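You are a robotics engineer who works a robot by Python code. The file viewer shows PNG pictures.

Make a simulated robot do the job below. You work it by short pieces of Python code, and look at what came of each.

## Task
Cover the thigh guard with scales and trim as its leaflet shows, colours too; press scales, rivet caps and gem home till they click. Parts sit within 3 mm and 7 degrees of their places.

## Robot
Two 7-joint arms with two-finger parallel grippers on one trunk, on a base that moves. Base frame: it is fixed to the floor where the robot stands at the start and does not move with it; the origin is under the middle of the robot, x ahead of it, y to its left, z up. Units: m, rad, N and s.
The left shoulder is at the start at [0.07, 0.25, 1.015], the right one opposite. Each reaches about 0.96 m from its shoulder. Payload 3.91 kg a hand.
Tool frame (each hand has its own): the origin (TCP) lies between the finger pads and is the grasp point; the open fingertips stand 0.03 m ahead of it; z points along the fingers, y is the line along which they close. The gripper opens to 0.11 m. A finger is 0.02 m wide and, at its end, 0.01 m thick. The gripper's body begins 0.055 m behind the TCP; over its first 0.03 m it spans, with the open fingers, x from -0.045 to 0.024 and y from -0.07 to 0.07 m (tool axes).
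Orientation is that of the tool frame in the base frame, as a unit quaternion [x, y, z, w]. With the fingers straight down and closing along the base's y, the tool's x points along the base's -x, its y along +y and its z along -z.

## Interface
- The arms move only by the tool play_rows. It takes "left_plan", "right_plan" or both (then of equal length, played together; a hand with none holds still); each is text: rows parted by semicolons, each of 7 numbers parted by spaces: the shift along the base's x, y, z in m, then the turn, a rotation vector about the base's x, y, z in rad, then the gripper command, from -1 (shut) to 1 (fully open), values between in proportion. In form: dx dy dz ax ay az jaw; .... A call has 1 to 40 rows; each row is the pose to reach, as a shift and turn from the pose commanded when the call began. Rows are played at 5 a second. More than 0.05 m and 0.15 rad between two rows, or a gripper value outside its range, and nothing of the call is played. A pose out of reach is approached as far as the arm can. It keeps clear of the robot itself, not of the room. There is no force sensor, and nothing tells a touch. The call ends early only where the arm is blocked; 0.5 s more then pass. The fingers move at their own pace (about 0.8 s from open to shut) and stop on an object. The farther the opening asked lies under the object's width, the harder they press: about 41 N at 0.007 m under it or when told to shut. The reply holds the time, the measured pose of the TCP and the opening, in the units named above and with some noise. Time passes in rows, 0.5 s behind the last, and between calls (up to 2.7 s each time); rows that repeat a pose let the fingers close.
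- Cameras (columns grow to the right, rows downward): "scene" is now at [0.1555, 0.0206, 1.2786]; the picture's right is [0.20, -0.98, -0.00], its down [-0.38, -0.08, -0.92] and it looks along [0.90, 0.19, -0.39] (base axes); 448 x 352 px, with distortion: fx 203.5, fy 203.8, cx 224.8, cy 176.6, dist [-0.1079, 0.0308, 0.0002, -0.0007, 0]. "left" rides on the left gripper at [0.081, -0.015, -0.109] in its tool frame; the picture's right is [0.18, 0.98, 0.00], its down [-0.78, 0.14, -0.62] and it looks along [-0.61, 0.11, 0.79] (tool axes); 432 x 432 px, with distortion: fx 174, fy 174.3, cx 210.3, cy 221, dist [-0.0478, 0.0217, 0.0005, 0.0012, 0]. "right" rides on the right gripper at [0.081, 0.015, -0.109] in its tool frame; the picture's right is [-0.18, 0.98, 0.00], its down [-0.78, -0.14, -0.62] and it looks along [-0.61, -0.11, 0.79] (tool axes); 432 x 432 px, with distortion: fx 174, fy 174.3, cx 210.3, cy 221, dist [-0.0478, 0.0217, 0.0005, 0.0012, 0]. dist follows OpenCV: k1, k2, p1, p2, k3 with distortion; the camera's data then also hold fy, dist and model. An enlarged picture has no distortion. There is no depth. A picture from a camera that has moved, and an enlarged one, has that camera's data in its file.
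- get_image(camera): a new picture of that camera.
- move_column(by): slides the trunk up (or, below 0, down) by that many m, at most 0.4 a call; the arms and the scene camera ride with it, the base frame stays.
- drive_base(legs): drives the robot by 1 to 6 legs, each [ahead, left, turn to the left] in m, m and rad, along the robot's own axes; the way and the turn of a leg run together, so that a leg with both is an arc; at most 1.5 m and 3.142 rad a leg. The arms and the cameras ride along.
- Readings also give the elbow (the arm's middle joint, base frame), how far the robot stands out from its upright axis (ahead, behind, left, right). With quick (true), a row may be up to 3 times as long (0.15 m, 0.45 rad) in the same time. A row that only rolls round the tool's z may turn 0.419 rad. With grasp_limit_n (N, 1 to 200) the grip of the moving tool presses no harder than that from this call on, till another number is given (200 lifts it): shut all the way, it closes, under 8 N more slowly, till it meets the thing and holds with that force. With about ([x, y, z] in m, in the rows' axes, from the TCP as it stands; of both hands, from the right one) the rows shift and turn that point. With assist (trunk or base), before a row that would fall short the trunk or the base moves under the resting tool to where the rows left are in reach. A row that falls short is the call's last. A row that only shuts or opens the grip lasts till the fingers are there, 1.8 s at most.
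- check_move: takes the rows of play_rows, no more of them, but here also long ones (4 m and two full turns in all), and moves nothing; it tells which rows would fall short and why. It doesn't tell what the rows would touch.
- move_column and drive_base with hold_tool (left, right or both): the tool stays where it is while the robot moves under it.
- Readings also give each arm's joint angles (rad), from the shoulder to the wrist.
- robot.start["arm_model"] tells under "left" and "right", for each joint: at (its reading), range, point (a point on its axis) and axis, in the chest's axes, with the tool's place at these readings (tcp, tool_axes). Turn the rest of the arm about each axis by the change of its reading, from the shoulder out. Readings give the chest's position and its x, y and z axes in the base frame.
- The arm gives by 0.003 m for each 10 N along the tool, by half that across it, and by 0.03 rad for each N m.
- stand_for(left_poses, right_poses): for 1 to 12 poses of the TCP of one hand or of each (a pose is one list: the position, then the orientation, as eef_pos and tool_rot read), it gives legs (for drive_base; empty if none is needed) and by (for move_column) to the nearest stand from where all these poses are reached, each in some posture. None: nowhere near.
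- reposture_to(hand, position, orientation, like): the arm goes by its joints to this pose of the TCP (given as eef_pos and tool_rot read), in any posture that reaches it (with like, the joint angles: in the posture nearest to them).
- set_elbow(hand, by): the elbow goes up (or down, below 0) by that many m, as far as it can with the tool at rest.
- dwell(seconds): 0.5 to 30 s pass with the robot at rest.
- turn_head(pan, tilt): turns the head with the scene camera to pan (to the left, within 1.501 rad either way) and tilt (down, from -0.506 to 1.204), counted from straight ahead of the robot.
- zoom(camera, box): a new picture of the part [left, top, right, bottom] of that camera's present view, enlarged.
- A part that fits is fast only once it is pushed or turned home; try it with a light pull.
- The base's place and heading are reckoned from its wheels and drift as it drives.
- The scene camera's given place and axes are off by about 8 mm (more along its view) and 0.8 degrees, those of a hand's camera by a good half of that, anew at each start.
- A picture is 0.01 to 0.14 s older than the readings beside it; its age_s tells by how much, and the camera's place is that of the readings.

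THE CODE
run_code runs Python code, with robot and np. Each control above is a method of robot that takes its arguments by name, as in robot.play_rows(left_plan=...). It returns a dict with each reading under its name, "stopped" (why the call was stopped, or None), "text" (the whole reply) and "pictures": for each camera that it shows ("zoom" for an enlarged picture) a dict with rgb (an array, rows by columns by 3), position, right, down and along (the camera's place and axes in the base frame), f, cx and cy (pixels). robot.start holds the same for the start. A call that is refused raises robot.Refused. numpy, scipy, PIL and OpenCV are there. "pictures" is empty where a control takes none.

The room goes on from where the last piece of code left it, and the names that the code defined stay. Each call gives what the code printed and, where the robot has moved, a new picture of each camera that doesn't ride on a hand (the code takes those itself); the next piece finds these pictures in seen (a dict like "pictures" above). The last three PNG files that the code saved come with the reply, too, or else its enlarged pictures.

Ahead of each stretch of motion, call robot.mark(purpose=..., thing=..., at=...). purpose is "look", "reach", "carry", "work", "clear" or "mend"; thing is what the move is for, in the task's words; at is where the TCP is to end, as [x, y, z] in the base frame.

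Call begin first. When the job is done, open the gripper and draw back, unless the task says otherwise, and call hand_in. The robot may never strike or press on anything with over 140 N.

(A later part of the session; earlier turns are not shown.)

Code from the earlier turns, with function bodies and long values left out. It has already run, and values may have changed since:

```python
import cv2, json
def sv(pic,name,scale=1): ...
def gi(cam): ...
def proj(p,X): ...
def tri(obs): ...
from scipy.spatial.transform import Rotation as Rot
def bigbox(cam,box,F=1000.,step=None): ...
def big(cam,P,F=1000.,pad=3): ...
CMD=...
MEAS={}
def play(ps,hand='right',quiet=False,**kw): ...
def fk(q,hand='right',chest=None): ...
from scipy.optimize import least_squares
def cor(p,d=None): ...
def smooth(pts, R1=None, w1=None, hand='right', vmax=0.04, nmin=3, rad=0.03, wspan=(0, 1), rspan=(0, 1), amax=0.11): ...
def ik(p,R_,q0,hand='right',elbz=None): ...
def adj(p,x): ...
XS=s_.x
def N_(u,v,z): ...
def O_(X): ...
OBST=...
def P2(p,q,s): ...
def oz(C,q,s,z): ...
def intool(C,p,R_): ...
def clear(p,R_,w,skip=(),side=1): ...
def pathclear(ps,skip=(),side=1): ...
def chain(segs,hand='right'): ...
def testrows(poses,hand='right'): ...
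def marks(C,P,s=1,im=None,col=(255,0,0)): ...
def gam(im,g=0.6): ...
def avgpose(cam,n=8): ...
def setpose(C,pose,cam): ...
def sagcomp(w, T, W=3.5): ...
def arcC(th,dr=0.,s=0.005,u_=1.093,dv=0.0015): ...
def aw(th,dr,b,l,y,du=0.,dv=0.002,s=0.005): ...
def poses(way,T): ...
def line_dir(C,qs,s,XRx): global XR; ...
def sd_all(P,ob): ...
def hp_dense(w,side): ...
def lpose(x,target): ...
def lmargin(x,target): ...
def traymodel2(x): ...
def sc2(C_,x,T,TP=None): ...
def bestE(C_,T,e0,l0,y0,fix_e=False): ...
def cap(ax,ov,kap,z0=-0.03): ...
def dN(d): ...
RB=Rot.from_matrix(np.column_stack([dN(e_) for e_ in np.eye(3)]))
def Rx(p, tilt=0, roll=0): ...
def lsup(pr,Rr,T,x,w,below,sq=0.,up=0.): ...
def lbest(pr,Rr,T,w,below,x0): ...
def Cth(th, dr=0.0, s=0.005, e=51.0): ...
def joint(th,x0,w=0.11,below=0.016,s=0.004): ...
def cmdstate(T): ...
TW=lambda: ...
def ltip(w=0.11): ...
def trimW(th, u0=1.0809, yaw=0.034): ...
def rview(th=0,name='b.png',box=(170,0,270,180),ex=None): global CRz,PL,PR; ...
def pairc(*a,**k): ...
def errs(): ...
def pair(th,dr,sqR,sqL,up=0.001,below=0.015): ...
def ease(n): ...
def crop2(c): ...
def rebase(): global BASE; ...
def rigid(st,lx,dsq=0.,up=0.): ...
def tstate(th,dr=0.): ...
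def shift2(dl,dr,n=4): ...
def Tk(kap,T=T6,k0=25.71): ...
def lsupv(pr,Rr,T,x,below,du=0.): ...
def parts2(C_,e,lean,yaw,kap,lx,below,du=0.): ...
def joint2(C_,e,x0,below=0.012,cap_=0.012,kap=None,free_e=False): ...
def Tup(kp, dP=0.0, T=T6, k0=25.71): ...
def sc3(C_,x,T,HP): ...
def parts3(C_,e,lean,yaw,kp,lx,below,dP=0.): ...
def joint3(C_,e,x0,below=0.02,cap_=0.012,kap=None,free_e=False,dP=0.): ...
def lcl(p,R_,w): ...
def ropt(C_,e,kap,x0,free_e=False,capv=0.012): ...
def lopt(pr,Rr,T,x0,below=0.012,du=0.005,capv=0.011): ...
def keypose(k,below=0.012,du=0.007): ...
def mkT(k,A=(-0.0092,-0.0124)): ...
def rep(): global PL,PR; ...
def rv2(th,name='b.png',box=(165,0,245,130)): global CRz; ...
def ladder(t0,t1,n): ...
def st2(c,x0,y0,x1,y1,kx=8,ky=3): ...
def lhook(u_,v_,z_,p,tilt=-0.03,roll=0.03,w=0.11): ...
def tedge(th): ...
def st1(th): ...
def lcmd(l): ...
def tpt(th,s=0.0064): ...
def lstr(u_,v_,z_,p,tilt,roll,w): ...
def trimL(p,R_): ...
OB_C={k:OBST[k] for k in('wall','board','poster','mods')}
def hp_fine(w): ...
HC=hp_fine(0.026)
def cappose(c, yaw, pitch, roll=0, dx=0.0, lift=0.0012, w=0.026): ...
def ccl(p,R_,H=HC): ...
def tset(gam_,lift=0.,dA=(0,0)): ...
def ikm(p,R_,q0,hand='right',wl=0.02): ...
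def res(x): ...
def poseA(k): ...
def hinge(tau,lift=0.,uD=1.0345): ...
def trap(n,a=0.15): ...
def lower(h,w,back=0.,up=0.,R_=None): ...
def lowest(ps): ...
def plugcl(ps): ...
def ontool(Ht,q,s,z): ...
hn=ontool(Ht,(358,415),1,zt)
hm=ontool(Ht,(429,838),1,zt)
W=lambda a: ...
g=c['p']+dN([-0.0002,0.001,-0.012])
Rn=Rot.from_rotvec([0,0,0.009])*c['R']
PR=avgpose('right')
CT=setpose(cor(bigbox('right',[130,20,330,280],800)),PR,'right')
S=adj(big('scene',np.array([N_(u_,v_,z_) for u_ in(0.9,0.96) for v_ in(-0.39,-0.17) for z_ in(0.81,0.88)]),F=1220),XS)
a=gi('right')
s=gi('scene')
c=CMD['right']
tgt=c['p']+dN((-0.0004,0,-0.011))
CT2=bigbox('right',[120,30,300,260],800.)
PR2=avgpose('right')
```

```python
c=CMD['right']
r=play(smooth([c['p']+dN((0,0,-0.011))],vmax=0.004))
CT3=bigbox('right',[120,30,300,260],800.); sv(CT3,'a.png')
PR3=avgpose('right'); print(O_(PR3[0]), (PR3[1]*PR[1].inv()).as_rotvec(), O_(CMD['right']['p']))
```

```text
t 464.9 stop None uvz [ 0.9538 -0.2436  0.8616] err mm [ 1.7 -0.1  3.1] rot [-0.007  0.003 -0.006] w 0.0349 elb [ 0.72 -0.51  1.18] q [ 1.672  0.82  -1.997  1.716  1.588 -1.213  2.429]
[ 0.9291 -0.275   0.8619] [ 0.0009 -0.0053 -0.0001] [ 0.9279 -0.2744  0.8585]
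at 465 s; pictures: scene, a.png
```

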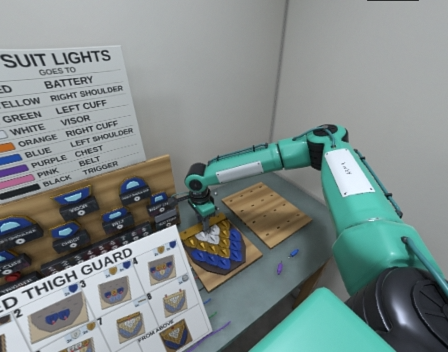

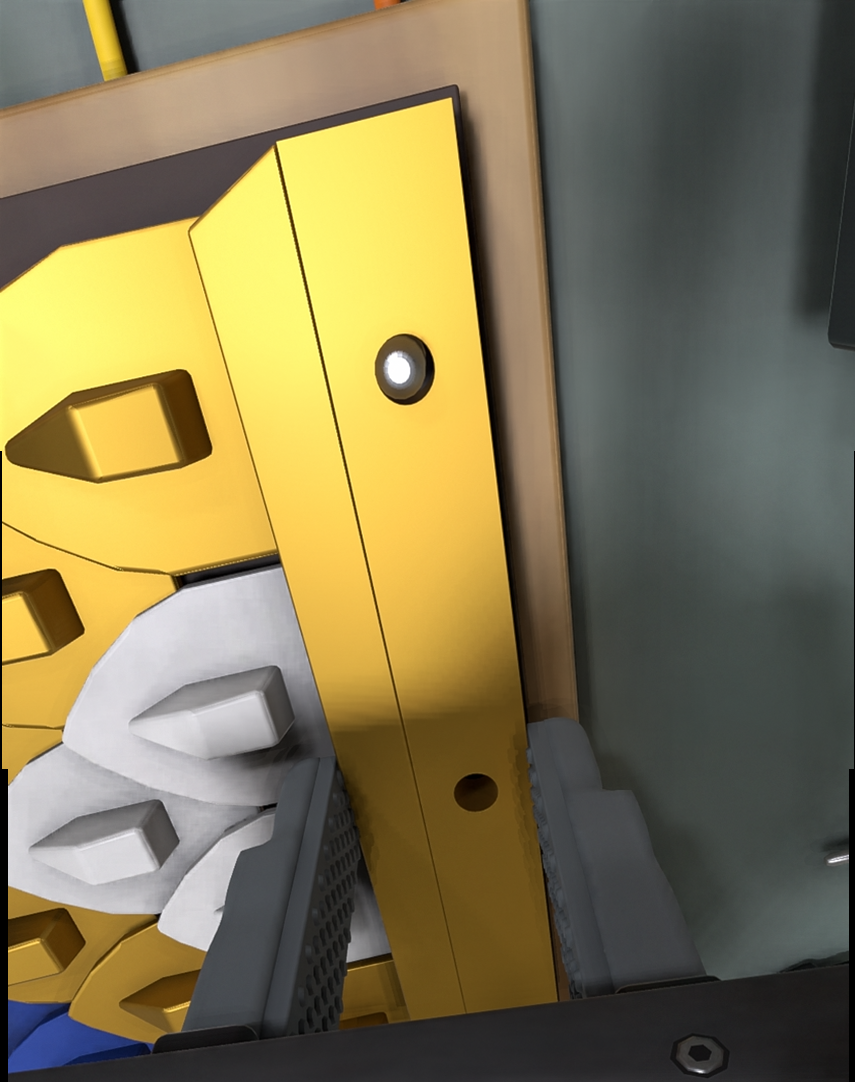

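```python
print(OBST); print(OB_C); print({k:(v.min(0),v.max(0),len(v)) for k,v in HC.items()})
print([ (j['range']) for j in robot.start['arm_model']['right']['joints']] if 'joints' in robot.start['arm_model']['right'] else robot.start['arm_model']['right'])
```

```text
{'wall': ([1.131, -2, 0], [2, 2, 2]), 'side': ([-1, -2, 0], [2, -0.8, 2]), 'table': ([0.58, -0.8, 0.76], [1.13, 1.8, 0.798]), 'board': ([1.0155, -0.222, 0.79], [1.0277, 0.338, 1.104]), 'poster': ([1.022, -0.153, 1.1], [1.033, 0.267, 1.405]), 'mods': ([0.996, -0.21, 0.81], [1.02, 0.325, 0.945]), 'mods2': ([0.996, -0.145, 0.94], [1.02, 0.26, 1.04]), 'gaunt': ([0.99, 0.42, 0.79], [1.115, 0.57, 1.09]), 'gaunt2': ([1.03, 0.435, 1.09], [1.075, 0.55, 1.152]), 'fin': ([1.04, 0.37, 0.79], [1.07, 0.43, 0.937]), 'leaflet': ([0.74, -0.14, 0.79], [0.8, 0.3, 1.055]), 'leaflet2': ([0.62, -0.14, 0.79], [0.78, 0.3, 0.98])}
{'wall': ([1.133, -2, 0], [2, 2, 2]), 'board': ([1.0155, -0.222, 0.79], [1.0277, 0.338, 1.104]), 'poster': ([1.022, -0.153, 1.1], [1.033, 0.267, 1.405]), 'mods': ([0.996, -0.21, 0.81], [1.02, 0.325, 0.945]), 'green': ([1.025, -0.345, 0.79], [1.07, -0.305, 0.812])}
{'finger': (array([-0.013, -0.031, -0.055]), array([0.013, 0.031, 0.03 ]), 1998), 'body': (array([-0.046 , -0.0565, -0.103 ]), array([ 0.024 ,  0.0565, -0.055 ]), 5361), 'cam': (array([ 0.033, -0.001, -0.14 ]), array([ 0.106,  0.029, -0.106]), 180), 'neck': (array([-0.039, -0.039, -0.17 ]), array([ 0.039,  0.039, -0.103]), 64), 'wrist': (array([-0.0482, -0.0492, -0.2426]), array([ 0.049 ,  0.0497, -0.1455]), 80)}
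{'at': [2.11132, 0.76917, -1.34949, 1.82666, -0.99676, 2.0101, -1.90747], 'range': [[-1.15192, 2.96706], [-0.40143, 2.56563], [-2.56563, 2.56563], [0.03491, 2.51327], [-2.86234, 2.86234], [-2.00713, 2.00713], [-3.00197, 3.00197]], 'point': [[0.0658, -0.1742, 0.0006], [0.0658, -0.2498, 0.0007], [0.1395, -0.3333, 0.0453], [0.3209, -0.514, 0.1604], [0.3702, -0.4227, 0.2209], [0.4447, -0.2078, 0.3285], [0.4451, -0.2078, 0.2735]], 'axis': [[0.0, -1.0, 0.0002], [0.5181, -0.0002, -0.8553], [0.6145, -0.6955, 0.3724], [-0.6361, -0.1575, 0.7554], [0.2959, 0.8543, 0.4273], [-0.9438, 0.3304, -0.007], [0.0073, -0.0002, -1.0]], 'slides': [False, False, False, False, False, False, False], 'tcp': [0.4461, -0.2078, 0.1385], 'tool_axes': [[-1.0, 0.0001, -0.0073], [0.0001, 1.0, -0.0002], [0.0073, -0.0002, -1.0]]}
at 465 s; pictures: none, as the robot has not moved
```

```python
c1=(1.0868,-0.4314); c2=(1.1027,-0.2049); po1=(0.9347,-0.2063); po2=(0.9372,-0.3462)
q0=MEAS['right']['q']
def follow(pa,Ra,pb,Rb,q,n=8):
    rv=(Rb*Ra.inv()).as_rotvec(); worst=0
    for t in np.arange(1,n+1)/n:
        q,e=ikm(pa+(pb-pa)*t,Rot.from_rotvec(rv*t)*Ra,q); worst=max(worst,e)
    return q,worst
pc,Rc=CMD['right']['p'],CMD['right']['R']
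for yaw,pitch in((60,32),(45,45),(60,55),(45,60),(30,60),(0,60)):
    out=[]
    p,R_=cappose(c1,yaw,pitch)
    q,e=follow(pc,Rc,p,R_,q0); el=O_(fk(q)[2][3])
    print((yaw,pitch),'cap1',np.round(q,2),round(e,3),'elb',np.round(el,2),ccl(p,R_)[:2], 'turn',round((R_*Rc.inv()).magnitude(),2))
    for nm,cc,dz in(('post1',po1,0.036),('cap2',c2,0)):
        p2,_=cappose(cc,yaw,pitch); p2[2]+=dz
        q2,e2=follow(p,R_,p2,R_,q); print('      ',nm,np.round(q2,2),round(e2,3),np.round(O_(fk(q2)[2][3]),2))
```

```text
(60, 32) cap1 [ 0.79  0.7  -0.43  0.81  1.79 -1.28  1.7 ] 0.0 elb [ 0.64 -0.5   0.95] [('body/table', 0.015713405998191043), ('finger/wall', 0.022792759949449737)] turn 1.14
       post1 [ 0.23  0.43 -0.04  1.84  1.22 -1.32  2.35] 0.0 [ 0.51 -0.42  0.81]
       cap2 [ 0.68  0.46 -0.42  1.17  1.44 -1.08  2.11] 0.0 [ 0.65 -0.42  0.89]
(45, 45) cap1 [ 0.87  0.9  -0.89  1.11  1.77 -0.92  2.21] 0.0 elb [ 0.61 -0.55  1.  ] [('finger/wall', 0.02379009742330296), ('body/wall', 0.03574846686296018)] turn 1.11
       post1 [ 0.26  0.14  0.08  1.97  0.68 -1.62  2.54] 0.001 [ 0.52 -0.31  0.78]
       cap2 [ 1.56  0.68 -2.11  1.34  2.1  -0.28  2.64] 0.001 [ 0.72 -0.49  1.15]
(60, 55) cap1 [ 1.04  0.81 -0.99  0.91  1.74 -1.2   1.98] 0.0 elb [ 0.66 -0.53  1.02] [('body/wall', 0.011365950067248942), ('cam/wall', 0.01581303796027944)] turn 0.82
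       post1 [ 0.43  0.5  -0.26  1.85  1.   -1.58  2.61] 0.0 [ 0.57 -0.44  0.85]
       cap2 [ 0.8   0.38 -0.45  1.16  1.03 -1.38  2.34] 0.0 [ 0.68 -0.39  0.91]
(45, 60) cap1 [ 0.97  0.84 -0.92  1.08  1.49 -1.14  2.4 ] 0.0 elb [ 0.64 -0.54  1.01] [('cam/wall', 0.007805026110741409), ('body/wall', 0.02115527887060553)] turn 0.96
       post1 [ 0.39  0.25 -0.1   1.92  0.62 -1.8   2.71] 0.001 [ 0.57 -0.34  0.81]
       cap2 [ 0.71  0.07 -0.01  1.26  0.43 -1.58  2.42] 0.0 [ 0.68 -0.28  0.87]
(30, 60) cap1 [ 0.69  0.28  0.25  1.2   0.44 -1.59  2.35] 0.0 elb [ 0.66 -0.36  0.88] [('cam/wall', 0.009790689351665272), ('finger/wall', 0.02615096189432342)] turn 1.19
       post1 [ 0.35 -0.06  0.08  1.98  0.21 -1.87  2.66] 0.001 [ 0.56 -0.23  0.79]
       cap2 [ 0.67 -0.08  0.15  1.34  0.14 -1.56  2.56] 0.0 [ 0.67 -0.22  0.86]
(0, 60) cap1 [ 0.79 -0.11  0.7   1.35 -0.26 -1.48  2.5 ] 0.0 elb [ 0.7  -0.22  0.89] [('cam/wall', 0.020901307198849306), ('finger/wall', 0.036039745962155534)] turn 1.67
       post1 [ 0.32 -0.29  0.1   2.01 -0.27 -1.77  2.93] 0.001 [ 0.54 -0.14  0.8 ]
       cap2 [ 0.66 -0.28  0.26  1.39 -0.31 -1.46  2.95] 0.001 [ 0.65 -0.14  0.87]
at 465 s; pictures: none, as the robot has not moved
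```

```python
def fam(p,R_,qs):
    res=[]
    for ez in (0.85,0.95,1.05,1.15,1.22):
        best=None
        for q in qs:
            qq,e=ik(p,R_,np.array(q,float),elbz=ez); el=O_(fk(qq)[2][3])
            if e<0.003 and abs(el[2]-ez)<0.02 and el[1]<-0.3: print('     ',ez,np.round(qq,2),np.round(el,2)); break
for nm,cc,dz,yaw,pitch in(('cap1',c1,0,60,32),('cap2',c2,0,60,32),('post1',po1,.036,60,32),('post1',po1,.036,90,32),('post2',po2,.036,60,32),('post2',po2,.036,90,32)):
    p,R_=cappose(cc,yaw,pitch); p[2]+=dz; print(nm,yaw,pitch)
    fam(p,R_,[[1.0,0.8,-1,1.5,1.7,-1.0,2.1],q0])
```

```text
cap1 60 32
      0.95 [ 0.78  0.68 -0.38  0.81  1.74 -1.3   1.71] [ 0.64 -0.5   0.95]
      1.05 [ 1.14  0.88 -1.45  0.81  2.64 -1.02  1.49] [ 0.65 -0.54  1.05]
cap2 60 32
      0.85 [ 0.63  0.12  0.14  1.18  0.95 -1.42  1.97] [ 0.65 -0.3   0.85]
      0.95 [ 0.84  0.64 -0.86  1.17  1.8  -0.84  2.09] [ 0.66 -0.47  0.95]
      1.05 [ 1.2   0.74 -1.58  1.17  2.47 -0.56  1.83] [ 0.69 -0.5   1.05]
post1 60 32
      0.85 [ 0.26  0.62 -0.22  1.84  1.34 -1.12  2.42] [ 0.51 -0.48  0.85]
      0.95 [ 0.48  0.94 -0.67  1.84  1.57 -0.74  2.47] [ 0.53 -0.56  0.95]
      1.05 [ 0.95  1.1  -1.32  1.84  1.86 -0.43  2.39] [ 0.57 -0.6   1.05]
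      1.15 [ 1.57  1.06 -2.12  1.84  2.76 -0.18  1.68] [ 0.62 -0.59  1.15]
post1 90 32
      0.85 [ 0.47  0.47 -0.16  1.52  1.52 -1.65  1.93] [ 0.58 -0.43  0.85]
      0.95 [ 0.68  0.82 -0.73  1.52  1.96 -1.24  1.86] [ 0.59 -0.53  0.95]
      1.05 [ 1.08  0.96 -1.38  1.52  2.36 -0.97  1.67] [ 0.62 -0.57  1.05]
      1.15 [ 1.55  0.92 -2.09  1.52  2.86 -0.82  1.34] [ 0.66 -0.56  1.15]
post2 60 32
      0.85 [ 0.22  0.63  0.1   1.66  1.49 -1.37  2.14] [ 0.49 -0.49  0.85]
      0.95 [ 0.27  0.99 -0.31  1.66  1.84 -0.97  2.1 ] [ 0.48 -0.58  0.95]
      1.05 [ 0.66  1.23 -0.95  1.66  2.24 -0.69  1.91] [ 0.5  -0.62  1.05]
      1.15 [ 1.54  1.25 -2.08  1.66  2.86 -0.52  1.47] [ 0.55 -0.62  1.15]
post2 90 32
      0.85 [ 0.52  0.42  0.22  1.3   1.35 -2.01  1.71] [ 0.6  -0.42  0.86]
      0.95 [ 0.59  0.86 -0.47  1.3   1.97 -1.53  1.67] [ 0.57 -0.55  0.95]
      1.05 [ 0.98  1.06 -1.21  1.3   2.4  -1.26  1.48] [ 0.58 -0.59  1.05]
      1.15 [ 1.53  1.04 -2.07  1.3   2.86 -1.12  1.21] [ 0.62 -0.59  1.14]
at 465 s; pictures: none, as the robot has not moved
```

```python
pg,Rgp=cappose(c1,60,45); h60=RB.apply([np.cos(np.radians(60)),np.sin(np.radians(60)),0])
pre=pg-h60*0.045+np.array([0,0,0.04])
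c=CMD['right']
ps=chain([lambda:[(c['p']+np.array([0,0,0.0025]),c['R'],0.044)],lambda:smooth([CMD['right']['p']+np.array([0,0,0.05]),N_(0.98,-0.42,0.92),pre],Rgp,0.034,rspan=(0.12,1),wspan=(0.4,1),vmax=0.04,amax=0.13)])
print(len(ps),O_(pre),pathclear(ps)); print(testrows(ps))
Ct=setpose(CT3['base'],(pre,Rgp),'right'); print(O_(Ct['position']),proj(Ct,[N_(*c1,0.80),N_(*c2,0.80),N_(*po2,0.84),N_(*po1,0.84)]))
```

```text
14 [ 1.0548 -0.4869  0.8675] (('finger/table', 0.0328639080564056), 0)
every row is in reach
[ 1.0543 -0.5119  1.0007] [[211.8756 171.0789]
 [126.7473  51.5896]
 [ 56.3022 185.8579]
 [  1.3433 102.0867]]
at 465 s; pictures: scene
```

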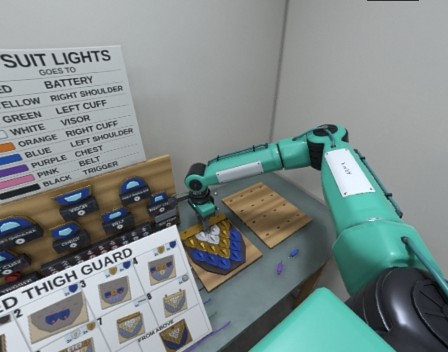

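```python
robot.mark(purpose='clear',thing='trim',at=list(c['p']+np.array([0,0,0.05])))
ps0=[(c['p']+np.array([0,0,0.002]),c['R'],0.044),(c['p']+np.array([0,0,0.004]),c['R'],0.044)]
r=play(ps0,quiet=True); print(r['right_grip_width'])
robot.mark(purpose='reach',thing='rivet cap',at=list(pg))
ps=smooth([CMD['right']['p']+np.array([0,0,0.05]),N_(0.98,-0.42,0.92),pre],Rgp,0.034,rspan=(0.12,1),wspan=(0.4,1),vmax=0.04,amax=0.13)
r=play(ps)
a=gi('right'); sv(a,'a.png',2)
PR=avgpose('right')
K1=setpose(big('right',[N_(c1[0]+du,c1[1]+dv,0.80) for du in(-.02,.02) for dv in(-.02,.02)],1040.),PR,'right'); sv(K1,'b.png',2)
K2=setpose(big('right',[N_(c2[0]+du,c2[1]+dv,0.80) for du in(-.03,.03) for dv in(-.03,.03)],1040.),PR,'right'); sv(K2,'c.png',2)
```

```text
0.0442
t 469.7 stop None uvz [ 1.0909 -0.4521  0.8667] err mm [ 3.5 -1.3 -0.8] rot [ 0.001  0.001 -0.001] w 0.0335 elb [ 0.67 -0.55  1.11] q [ 1.346  0.993 -1.641  0.962  2.435 -1.023  1.717]
at 470 s; pictures: scene, a.png, b.png, c.png
```

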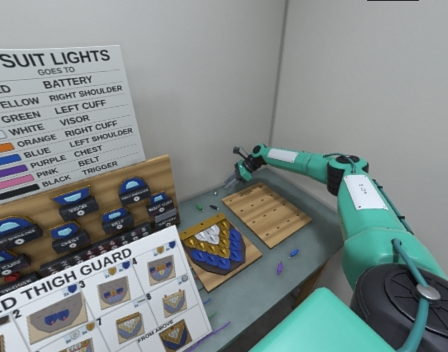

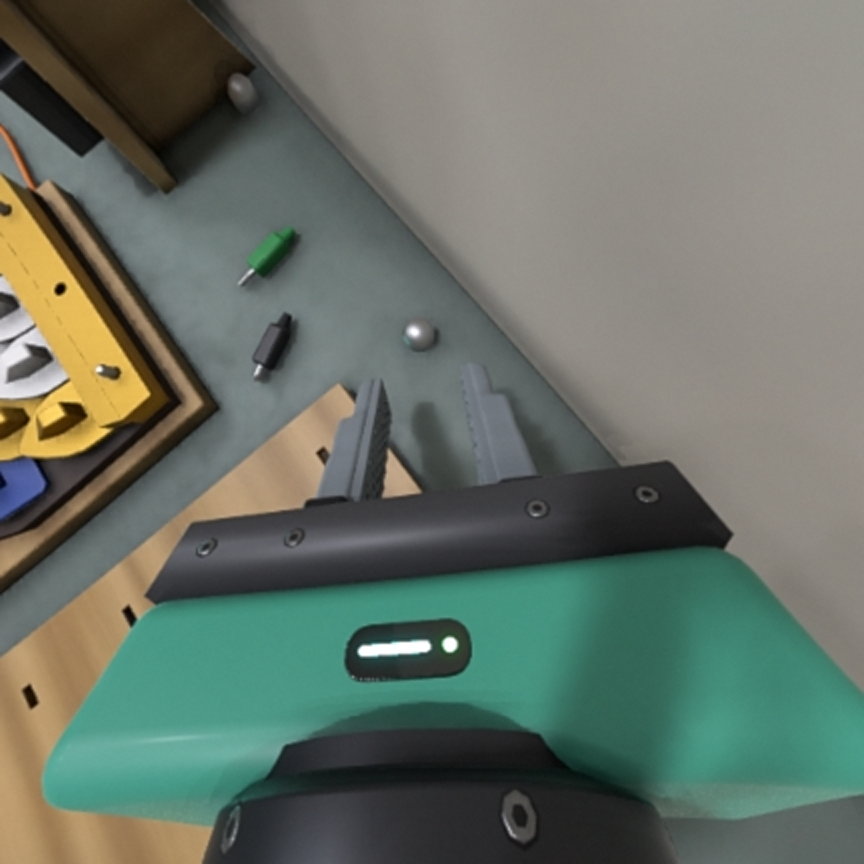

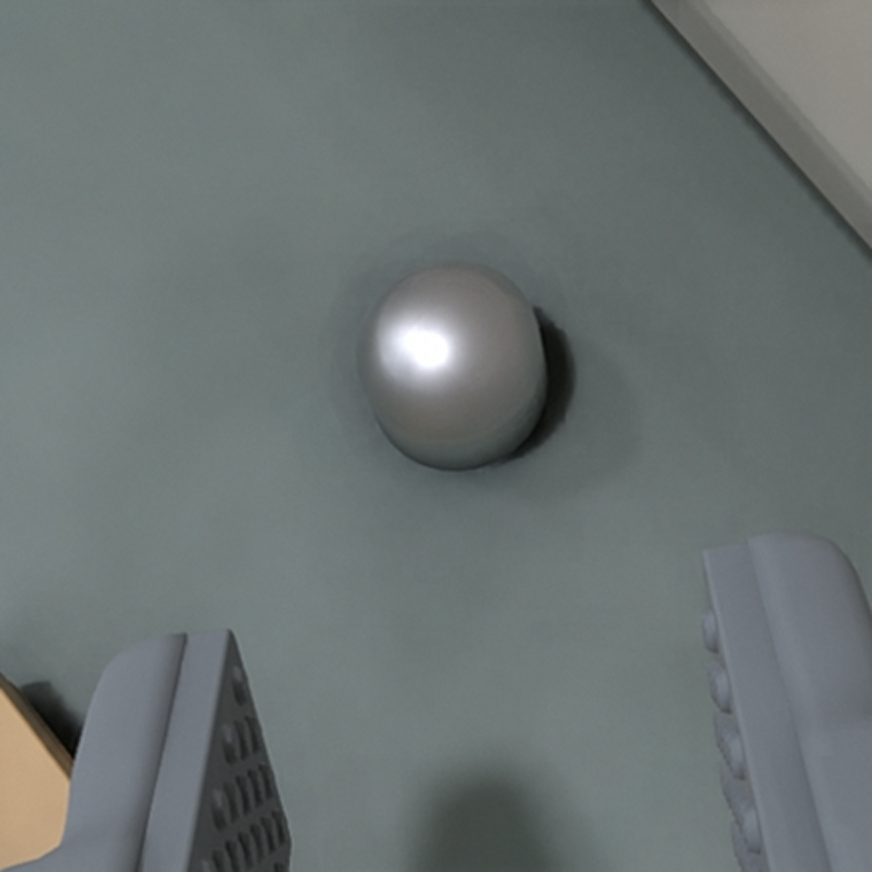

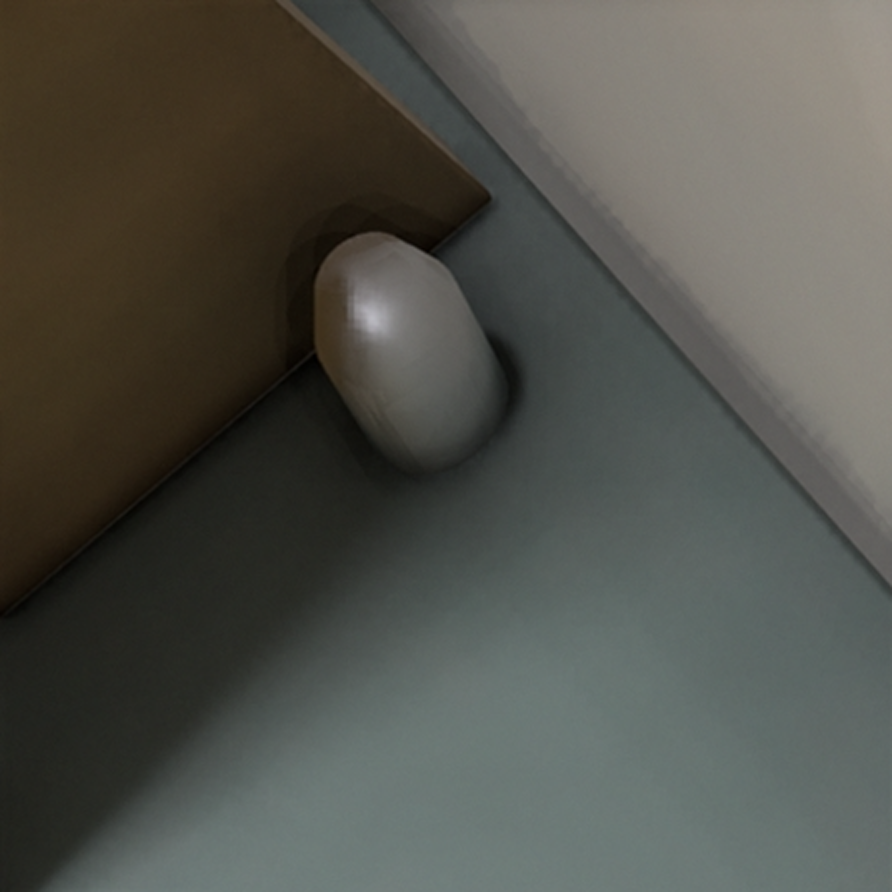

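```python
def lookat(C,X,F=4000.,half=0.02,up=np.array([0,0,1.])):
    o=np.array(C['position']); a=X-o; d=np.linalg.norm(a); a=a/d; rt=np.cross(a,up); rt/=np.linalg.norm(rt); dn=np.cross(a,rt)
    n=int(F*half/d); K2_=np.array([[F,0,n],[0,F,n],[0,0,1]]); K1_=np.array([[C['f'],0,C['cx']],[0,C['f'],C['cy']],[0,0,1]])
    Hm=K2_@np.array([rt,dn,a])@np.array([C['right'],C['down'],C['along']]).T@np.linalg.inv(K1_)
    return dict(rgb=cv2.warpPerspective(np.asarray(C['rgb']),Hm,(2*n+1,2*n+1),flags=cv2.INTER_CUBIC),f=F,cx=n,cy=n,position=o,right=rt,down=dn,along=a)
L2=lookat(K2,N_(*c2,0.806),7000.,0.022); print(L2['rgb'].shape, 'elev',np.degrees(np.arcsin(-L2['along'][2])),'mm/px',np.linalg.norm(N_(*c2,0.806)-L2['position'])/7)
im=L2['rgb'].copy(); im=np.clip(255*(im/255.)**0.7,0,255).astype(np.uint8); sv(im,'a.png')
KP=setpose(big('right',[N_(po2[0]+du,po2[1]+dv,0.84) for du in(-.03,.03) for dv in(-.03,.03)],1040.),PR,'right')
LP=lookat(KP,N_(*po2,0.836),4500.,0.028); sv(LP,'b.png'); print(LP['rgb'].shape,'elev',np.degrees(np.arcsin(-LP['along'][2])),'mm/px',np.linalg.norm(N_(*po2,0.836)-LP['position'])/4.5)
```

```text
(837, 837, 3) elev 31.85725883580027 mm/px 0.05251253681832332
(955, 955, 3) elev 38.38295067164709 mm/px 0.058700011607317526
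at 470 s; pictures: a.png, b.png
```

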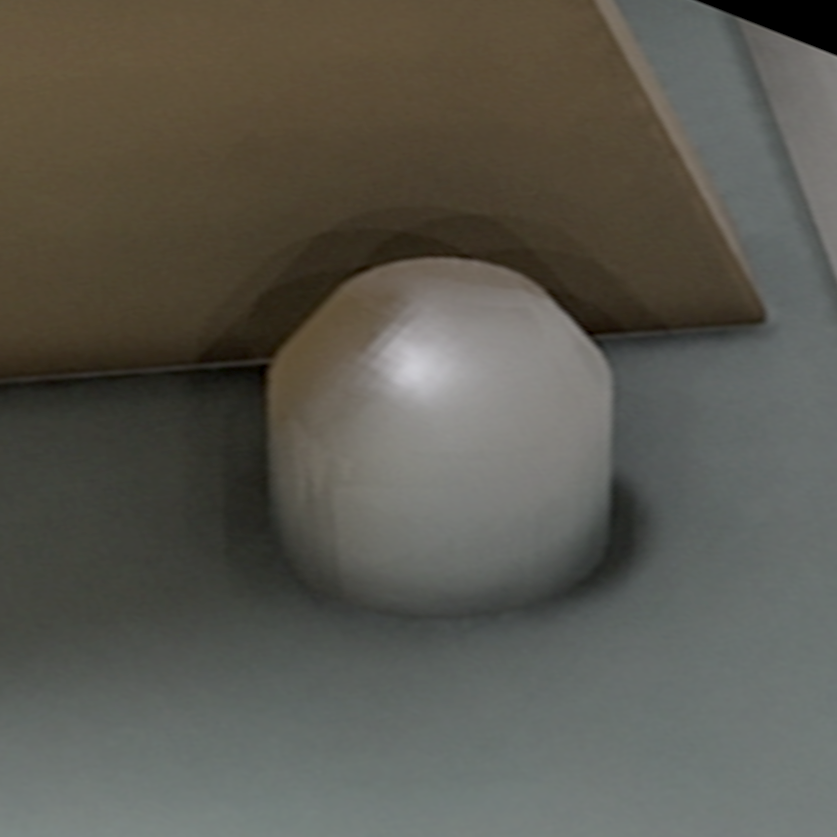

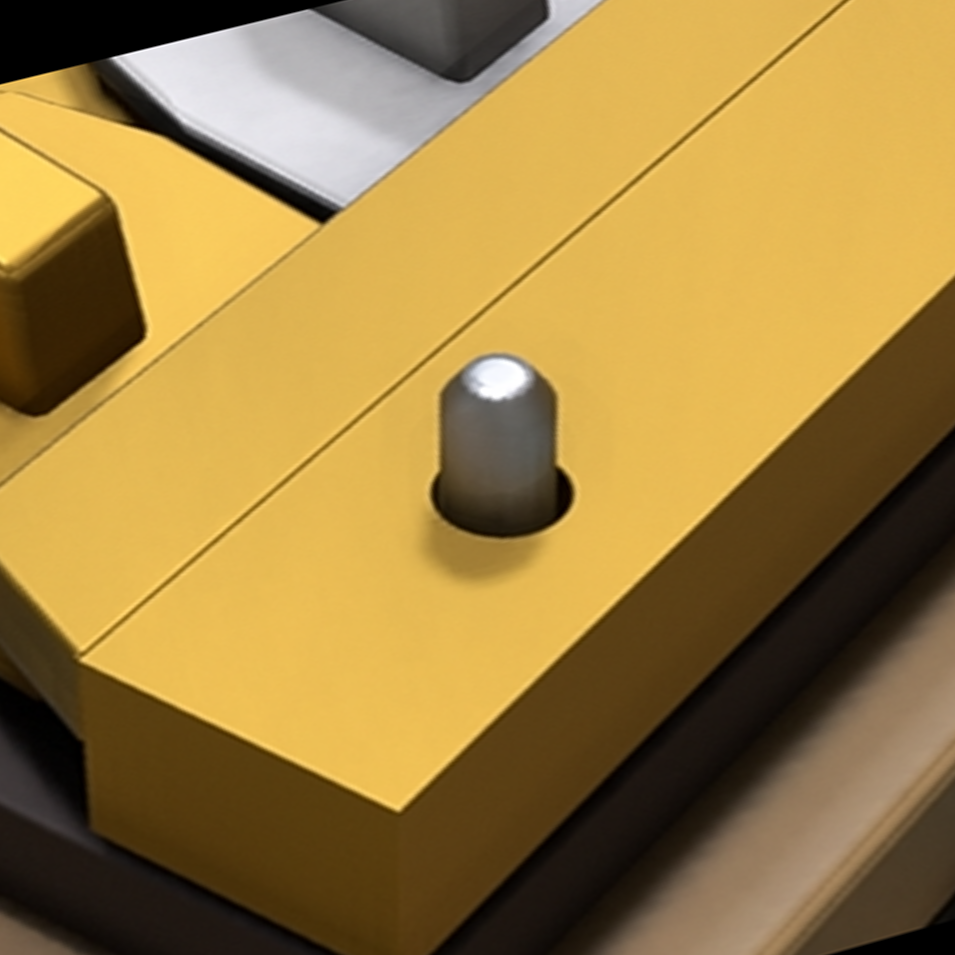

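```python
def capmodel(c,z0):
    th=np.linspace(0,2*np.pi,72,endpoint=False)
    return np.vstack([np.c_[c[0]+r_*np.cos(th),c[1]+r_*np.sin(th),np.full(72,z0+h_)] for r_,h_ in((.009,0),(.009,.0092),(.005,.0133))])
def NN(P): return np.array([N_(*p) for p in P])
def fitcap(C,ext,s,z0,c0,free_z=False):
    def f_(x):
        q=(proj(C,NN(capmodel(x[:2],x[2] if free_z else z0)))+.5)*s-.5
        return np.array([q[:,0].min(),q[:,1].min(),q[:,0].max(),q[:,1].max()])-ext
    s_=least_squares(f_,[c0[0],c0[1]]+([z0] if free_z else []),x_scale=1e-3); return s_.x,np.round(s_.fun,1)
print(fitcap(K1,np.array([360,263,548,470]),2,0.798,c1), fitcap(K1,np.array([360,263,548,470]),2,0.798,c1,True))
print(fitcap(L2,np.array([268,258,612,613]),1,0.798,c2))
print('brace',oz(L2,(0,380),1,0.798),oz(L2,(765,321),1,0.798),'wall',oz(K1,(660,20),2,0.798),oz(K1,(860,245),2,0.798))
print('post2 hole',oz(LP,(503,495),1,0.834),oz(LP,(503,495),1,0.831),O_(PR[0]),O_(CMD['right']['p']))
```

```text
(array([ 1.0904, -0.4302]), array([-1.6, -2.5,  1.6,  2.5])) (array([ 1.091 , -0.4285,  0.7939]), array([ 0.4, -0.3, -0.4,  0.3]))
(array([ 1.1042, -0.2026]), array([ 1.3,  0.1, -1.3, -0. ]))
brace [ 1.0823 -0.185   0.798 ] [ 1.1252 -0.1847  0.798 ] wall [ 1.1298 -0.4127  0.798 ] [ 1.1299 -0.4448  0.798 ]
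post2 hole [ 0.938  -0.3446  0.834 ] [ 0.9358 -0.3416  0.831 ] [ 1.0585 -0.4894  0.8667] [ 1.0548 -0.4869  0.8675]
at 470 s; pictures: none, as the robot has not moved
```

```python
c1=(1.0895,-0.4300)
pg,Rgp=cappose(c1,60,45,dx=0.005,w=0.034)
err=PR[0]-CMD['right']['p']; print(err)
t1=pg+np.array([0,0,0.012])-h60*0.004-err*np.array([.5,.5,0])
print(ccl(pg,Rgp)[:3])
r=play(smooth([t1],Rgp,0.034,vmax=0.02))
PR=avgpose('right'); print(O_(PR[0]),O_(CMD['right']['p']))
K1b=setpose(bigbox('right',[170,165,260,235],1040.),PR,'right'); sv(K1b,'a.png',2)
```

```text
[ 0.0043 -0.0011 -0.0008]
[('body/wall', 0.012929214731182581), ('finger/wall', 0.016918234337137905), ('cam/wall', 0.025431204836269927)]
t 471.3 stop None uvz [ 1.1111 -0.4068  0.8394] err mm [ 1.6  0.6 -0.1] rot [-0.001  0.004  0.001] w 0.0335 elb [ 0.7  -0.53  1.09] q [ 1.304  0.908 -1.628  0.937  2.417 -0.958  1.742]
[ 1.0797 -0.4445  0.8402] [ 1.0786 -0.4444  0.8395]
at 471 s; pictures: scene, a.png
```

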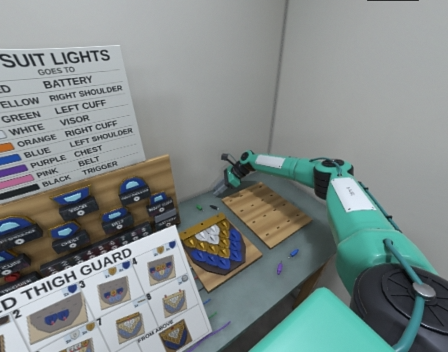

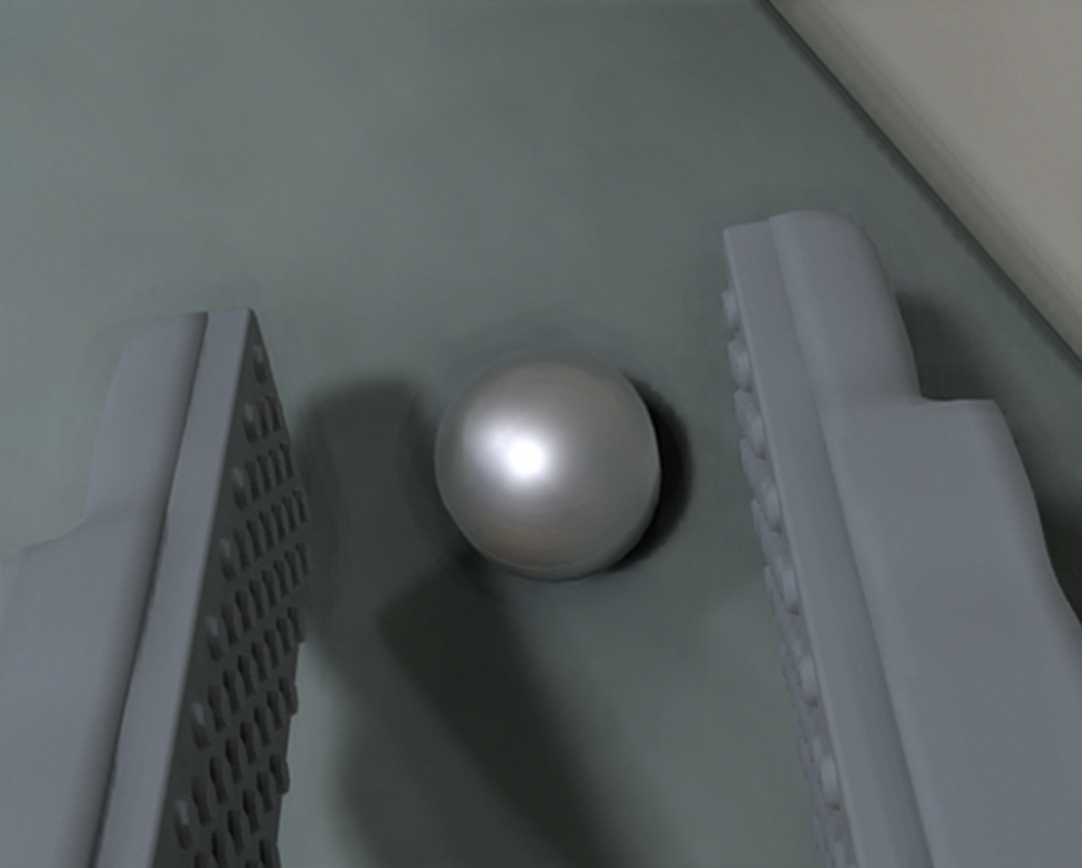

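```python
ext=np.array([435,360,661,581])
print(fitcap(K1b,ext,2,0.798,c1),fitcap(K1b,ext,2,0.798,c1,True))
print('tri',[ (O_(x[0]),x[1]) for x in [tri([P2(K1,(454,366),2),P2(K1b,(548,470),2)])]])
Ht=intool(K1b,*PR)
for q in((250,309),(724,230)): print('pad corner',ontool(Ht,q,2,0.03))
w=0.0335
for sx in(1,-1):
  for sy in(1,-1):
    X=PR[0]+PR[1].apply([sx*.01,sy*w/2,0.03]); print(sx,sy,O_(X),(proj(K1b,X)+.5)*2-.5)
cc=fitcap(K1b,ext,2,0.798,c1)[0]; print('cap in tool',PR[1].inv().apply(N_(*cc,0.803)-PR[0]))
```

```text
(array([ 1.0893, -0.4301]), array([ 0.9, -6.3, -1. ,  6.5])) (array([ 1.0895, -0.4291,  0.7937]), array([ 3.6, -3.5, -3.8,  3.6]))
tri [(array([ 1.0896, -0.4305,  0.8046]), [0.0005023749156179473, 0.000502374915617622])]
pad corner [ 0.0096 -0.0179  0.03  ]
pad corner [0.0096 0.0176 0.03  ]
1 1 [ 1.1083 -0.4285  0.8258] [[711.3522 226.998 ]]
1 -1 [ 1.0793 -0.4117  0.8259] [[263.2962 302.0604]]
-1 1 [ 1.1011 -0.4408  0.8117] [[740.1269 458.4231]]
-1 -1 [ 1.0722 -0.4239  0.8118] [[324.0478 523.0338]]
cap in tool [-0.0139  0.0012  0.0385]
at 471 s; pictures: none, as the robot has not moved
```

```python
c=CMD['right']; tg=c['p']+dN((0.0029,0.0028,-0.011))
ps=chain([lambda:smooth([tg],w1=0.028,vmax=0.006),lambda:[(tg,c['R'],0.0)]])
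r=play(ps,grasp_limit_n=30)
PR=avgpose('right'); print(O_(PR[0]),O_(CMD['right']['p']))
K1c=setpose(bigbox('right',[170,165,260,235],1040.),PR,'right'); sv(K1c,'a.png',2)
```

```text
t 473.5 stop None uvz [ 1.1137 -0.4054  0.8286] err mm [ 1.4 -1.   0.1] rot [0.001 0.009 0.003] w 0.0164 elb [ 0.7  -0.53  1.09] q [ 1.309  0.885 -1.663  0.904  2.454 -0.958  1.717]
[ 1.0839 -0.4416  0.8277] [ 1.0815 -0.4416  0.8285]
at 474 s; pictures: scene, a.png
```

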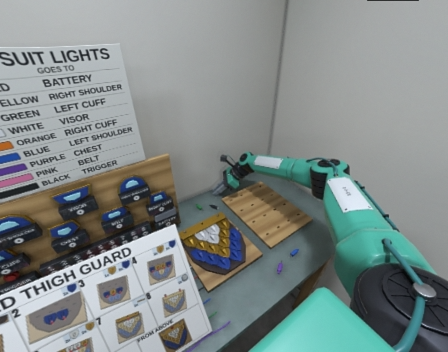

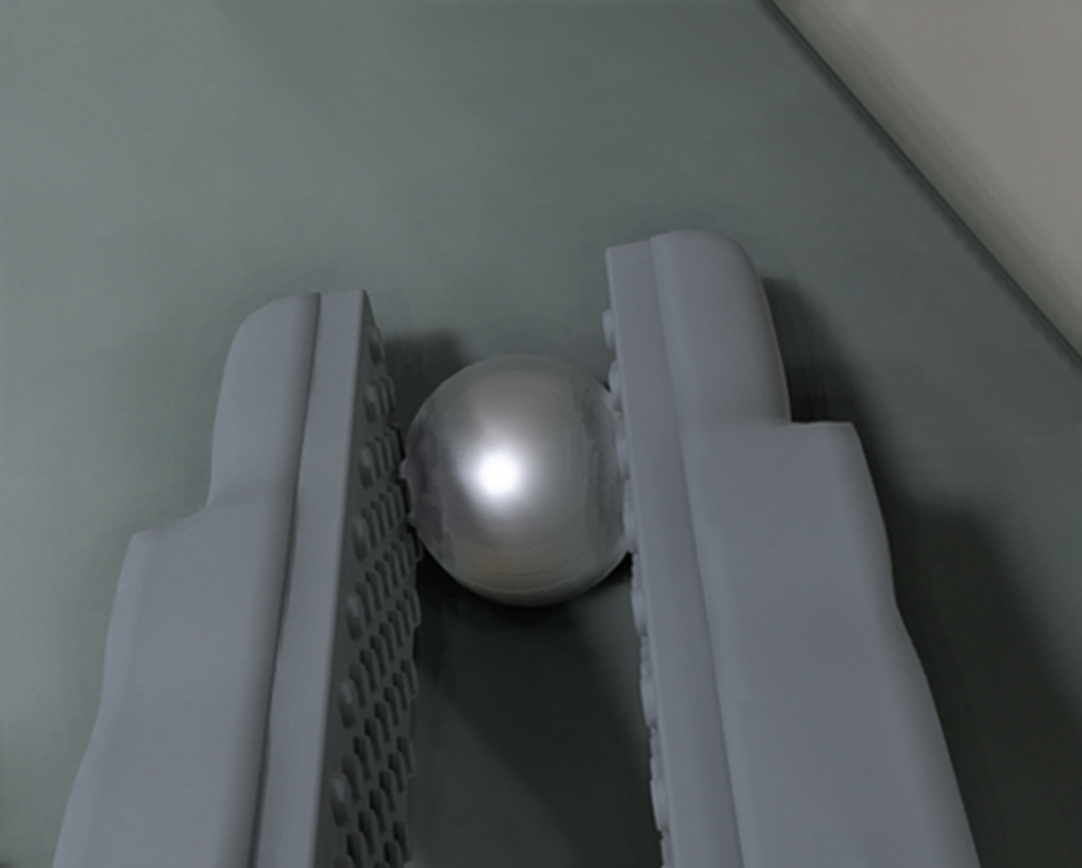

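```python
ext=np.array([402,353,643,606])
f1=fitcap(K1c,ext,2,0.798,c1); f2=fitcap(K1c,ext,2,0.798,c1,True); print(f1,f2)
capT=PR[1].inv().apply(N_(*f1[0],0.798)-PR[0]); upT=PR[1].inv().apply([0,0,1.]); print('base centre in tool',capT,upT)
print('lower corner z',(PR[0]+PR[1].apply([-.01,0,.03]))[2])
for yaw in(60,75):
    Rp=Rot.from_rotvec([0,0,np.radians(yaw-60)])*CMD['right']['R']
    pp=N_(*po1,0.850)-Rp.apply(capT)
    q,e=ik(pp,Rp,MEAS['right']['q'],elbz=1.09); print(yaw,np.round(q,2),e,O_(fk(q)[2][3]),clear(pp-np.array([0,0,.018]),Rp,0.026)[:3])
```

```text
(array([ 1.0907, -0.4294]), array([-1. ,  0.8,  1. , -0.8])) (array([ 1.0907, -0.4293,  0.7979]), array([-0.9,  0.9,  0.9, -0.9]))
base centre in tool [-0.0109  0.      0.031 ] [ 0.7023 -0.0088 -0.7118]
lower corner z 0.7993524826539136
60 [ 1.24  1.07 -1.54  1.88  1.6  -0.62  2.78] 2.112307968574788e-05 [ 0.6028 -0.5902  1.09  ] [('finger/mods', 0.034774380780863146), ('finger/table', 0.03535216020836707), ('finger/board', 0.05427438078086322)]
75 [ 1.26  1.03 -1.53  1.75  1.95 -0.76  2.28] 1.0784174473055194e-05 [ 0.6171 -0.5814  1.09  ] [('finger/table', 0.03535216020836707), ('finger/mods', 0.03592465088222474), ('body/mods', 0.049253137422164)]
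at 474 s; pictures: none, as the robot has not moved
```

```python
c=CMD['right']; Rp=Rot.from_rotvec([0,0,np.radians(15)])*c['R']; h75=RB.apply([np.cos(np.radians(75)),np.sin(np.radians(75)),0])
pp=N_(*po1,0.850)-Rp.apply(capT)
stop=pp-h75*0.02+np.array([0,0,0.002])
ps=smooth([c['p']+np.array([0,0,0.055])+dN((-0.01,0,0)),N_(0.95,-0.31,0.895),stop],Rp,vmax=0.04,rad=0.04,rspan=(0.1,0.9))
print(len(ps),pathclear(ps[2:]),testrows(ps))
robot.mark(purpose='carry',thing='rivet cap',at=list(pp-np.array([0,0,0.016])))
r=play(ps)
PR=avgpose('right'); print(O_(PR[0]),O_(CMD['right']['p']))
K3=setpose(bigbox('right',[170,140,260,235],1040.),PR,'right'); sv(K3,'a.png',2)
```

```text
13 (('body/wall', 0.020780765866807216), 0) every row is in reach
t 476.6 stop None uvz [ 0.9502 -0.2058  0.8836] err mm [1.5 2.8 2. ] rot [ 0.001  0.007 -0.   ] w 0.0164 elb [ 0.66 -0.57  1.14] q [ 1.478  1.054 -1.824  1.761  2.129 -0.667  2.159]
[ 0.9283 -0.2392  0.882 ] [ 0.9258 -0.2393  0.8816]
at 477 s; pictures: scene, a.png
```

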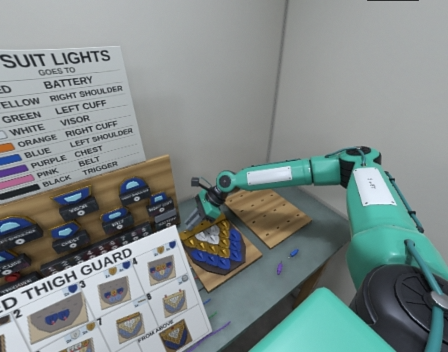

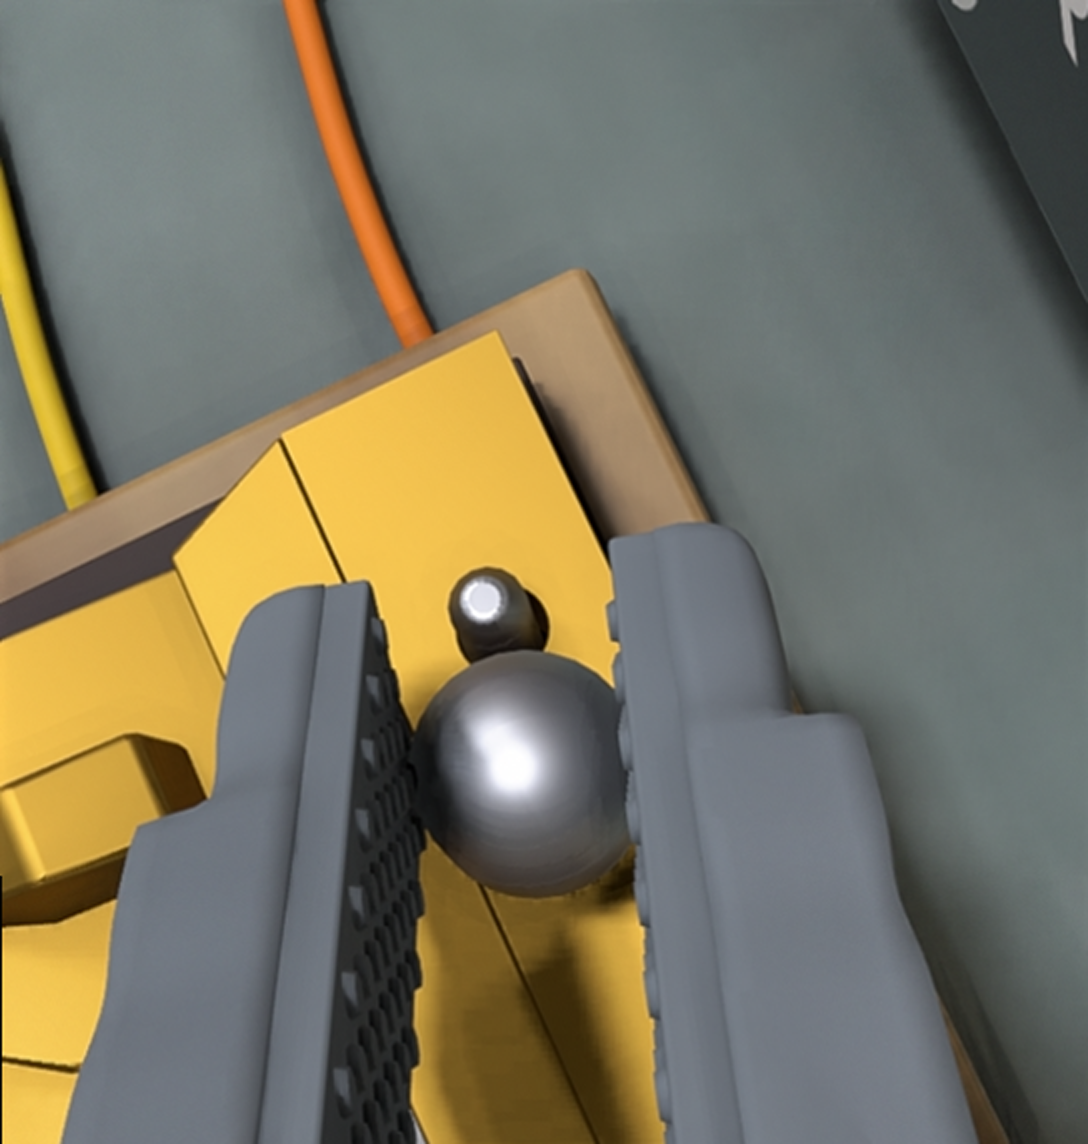

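```python
print(K1c['cx']*2,K1c['cy']*2,K3['cx']*2,K3['cy']*2)
print('cap px rel',np.array([402,353,643,606])-2*np.array([K1c['cx'],K1c['cy']]*2),np.array([412,648,653,897])-2*np.array([K3['cx'],K3['cy']]*2))
for z in(0.8395,0.8428): print(z,oz(K3,(482,599),2,z))
P3=setpose(CT3,PR3,'right')
for nm,qa,qb in(('post',(399,368),(482,599)),('corner',(453,97),(498,331)),('line',(276,142),(281,437))):
    X,e=tri([P2(P3,qa,1),P2(K3,qb,2)]); print(nm,O_(X),e)
for z in(0.831,0.834,0.837): print(z,np.linalg.norm(oz(K3,(498,331),2,z)-oz(K3,(281,437),2,z)),oz(K3,(498,331),2,z),oz(K3,(281,437),2,z))
Ht=intool(P3,*PR3); print('in hand',np.linalg.norm(ontool(Ht,(453,97),1,0.0258)-ontool(Ht,(276,142),1,0.0258)))
print('cap base now',O_(PR[0]+PR[1].apply(capT)),'up',PR[1].apply(upT))
```

```text
485.5348837209303 688.0930232558139 489.13751096384374 979.4912776532502
cap px rel [ -83.5349 -335.093   157.4651  -82.093 ] [ -77.1375 -331.4913  163.8625  -82.4913]
0.8395 [ 0.9338 -0.2053  0.8395]
0.8428 [ 0.9338 -0.2064  0.8428]
post [ 0.9341 -0.2054  0.8397] [0.00025280350766240133, 0.00025280350766236615]
corner [ 0.9454 -0.1795  0.8308] [0.0004045610631899768, 0.000404561063189838]
line [ 0.9226 -0.1798  0.8303] [0.0001916211105164102, 0.00019162111051649586]
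0.831 0.022485470077575957 [ 0.945  -0.1795  0.831 ] [ 0.9225 -0.1801  0.831 ]
0.834 0.022119284263146386 [ 0.9448 -0.1809  0.834 ] [ 0.9227 -0.1815  0.834 ]
0.837 0.021753098448716705 [ 0.9446 -0.1823  0.837 ] [ 0.9229 -0.1828  0.837 ]
in hand 0.02211310291426717
cap base now [ 0.9319 -0.2255  0.8523] up [-0.0035 -0.0056  1.    ]
at 477 s; pictures: none, as the robot has not moved
```

```python
ZT=0.8325
cor1=oz(K3,(498,331),2,ZT); lin1=oz(K3,(281,437),2,ZT); pst=oz(K3,(482,599),2,ZT+0.0088); print(pst,cor1,lin1)
c=CMD['right']; d=pst-O_(PR[0]+PR[1].apply(capT)); print(d)
r=play(smooth([c['p']+dN((d[0],d[1]-0.001,-0.002)),c['p']+dN((d[0],d[1],-0.0065))],vmax=0.01,rad=0.004))
PR=avgpose('right'); print(O_(PR[0]),O_(CMD['right']['p']))
K4=setpose(bigbox('right',[170,140,260,235],1040.),PR,'right')
im=marks(K4,np.array([PR[0]+PR[1].apply(capT)+p for p in capmodel((0,0),0)[::3]]),2); im=marks(K4,NN([cor1,lin1,pst]),2,im,(0,0,255)); sv(im,'a.png')
```

```text
[ 0.9338 -0.2059  0.8413] [ 0.9449 -0.1802  0.8325] [ 0.9226 -0.1808  0.8325]
[ 0.0019  0.0196 -0.011 ]
t 477.9 stop None uvz [ 0.9514 -0.1872  0.8765] err mm [1.5 1.7 1.4] rot [0.001 0.007 0.001] w 0.0164 elb [ 0.66 -0.56  1.13] q [ 1.473  1.019 -1.833  1.768  2.096 -0.634  2.206]
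[ 0.9295 -0.2178  0.8773] [ 0.9278 -0.2198  0.8751]
at 478 s; pictures: scene, a.png
```

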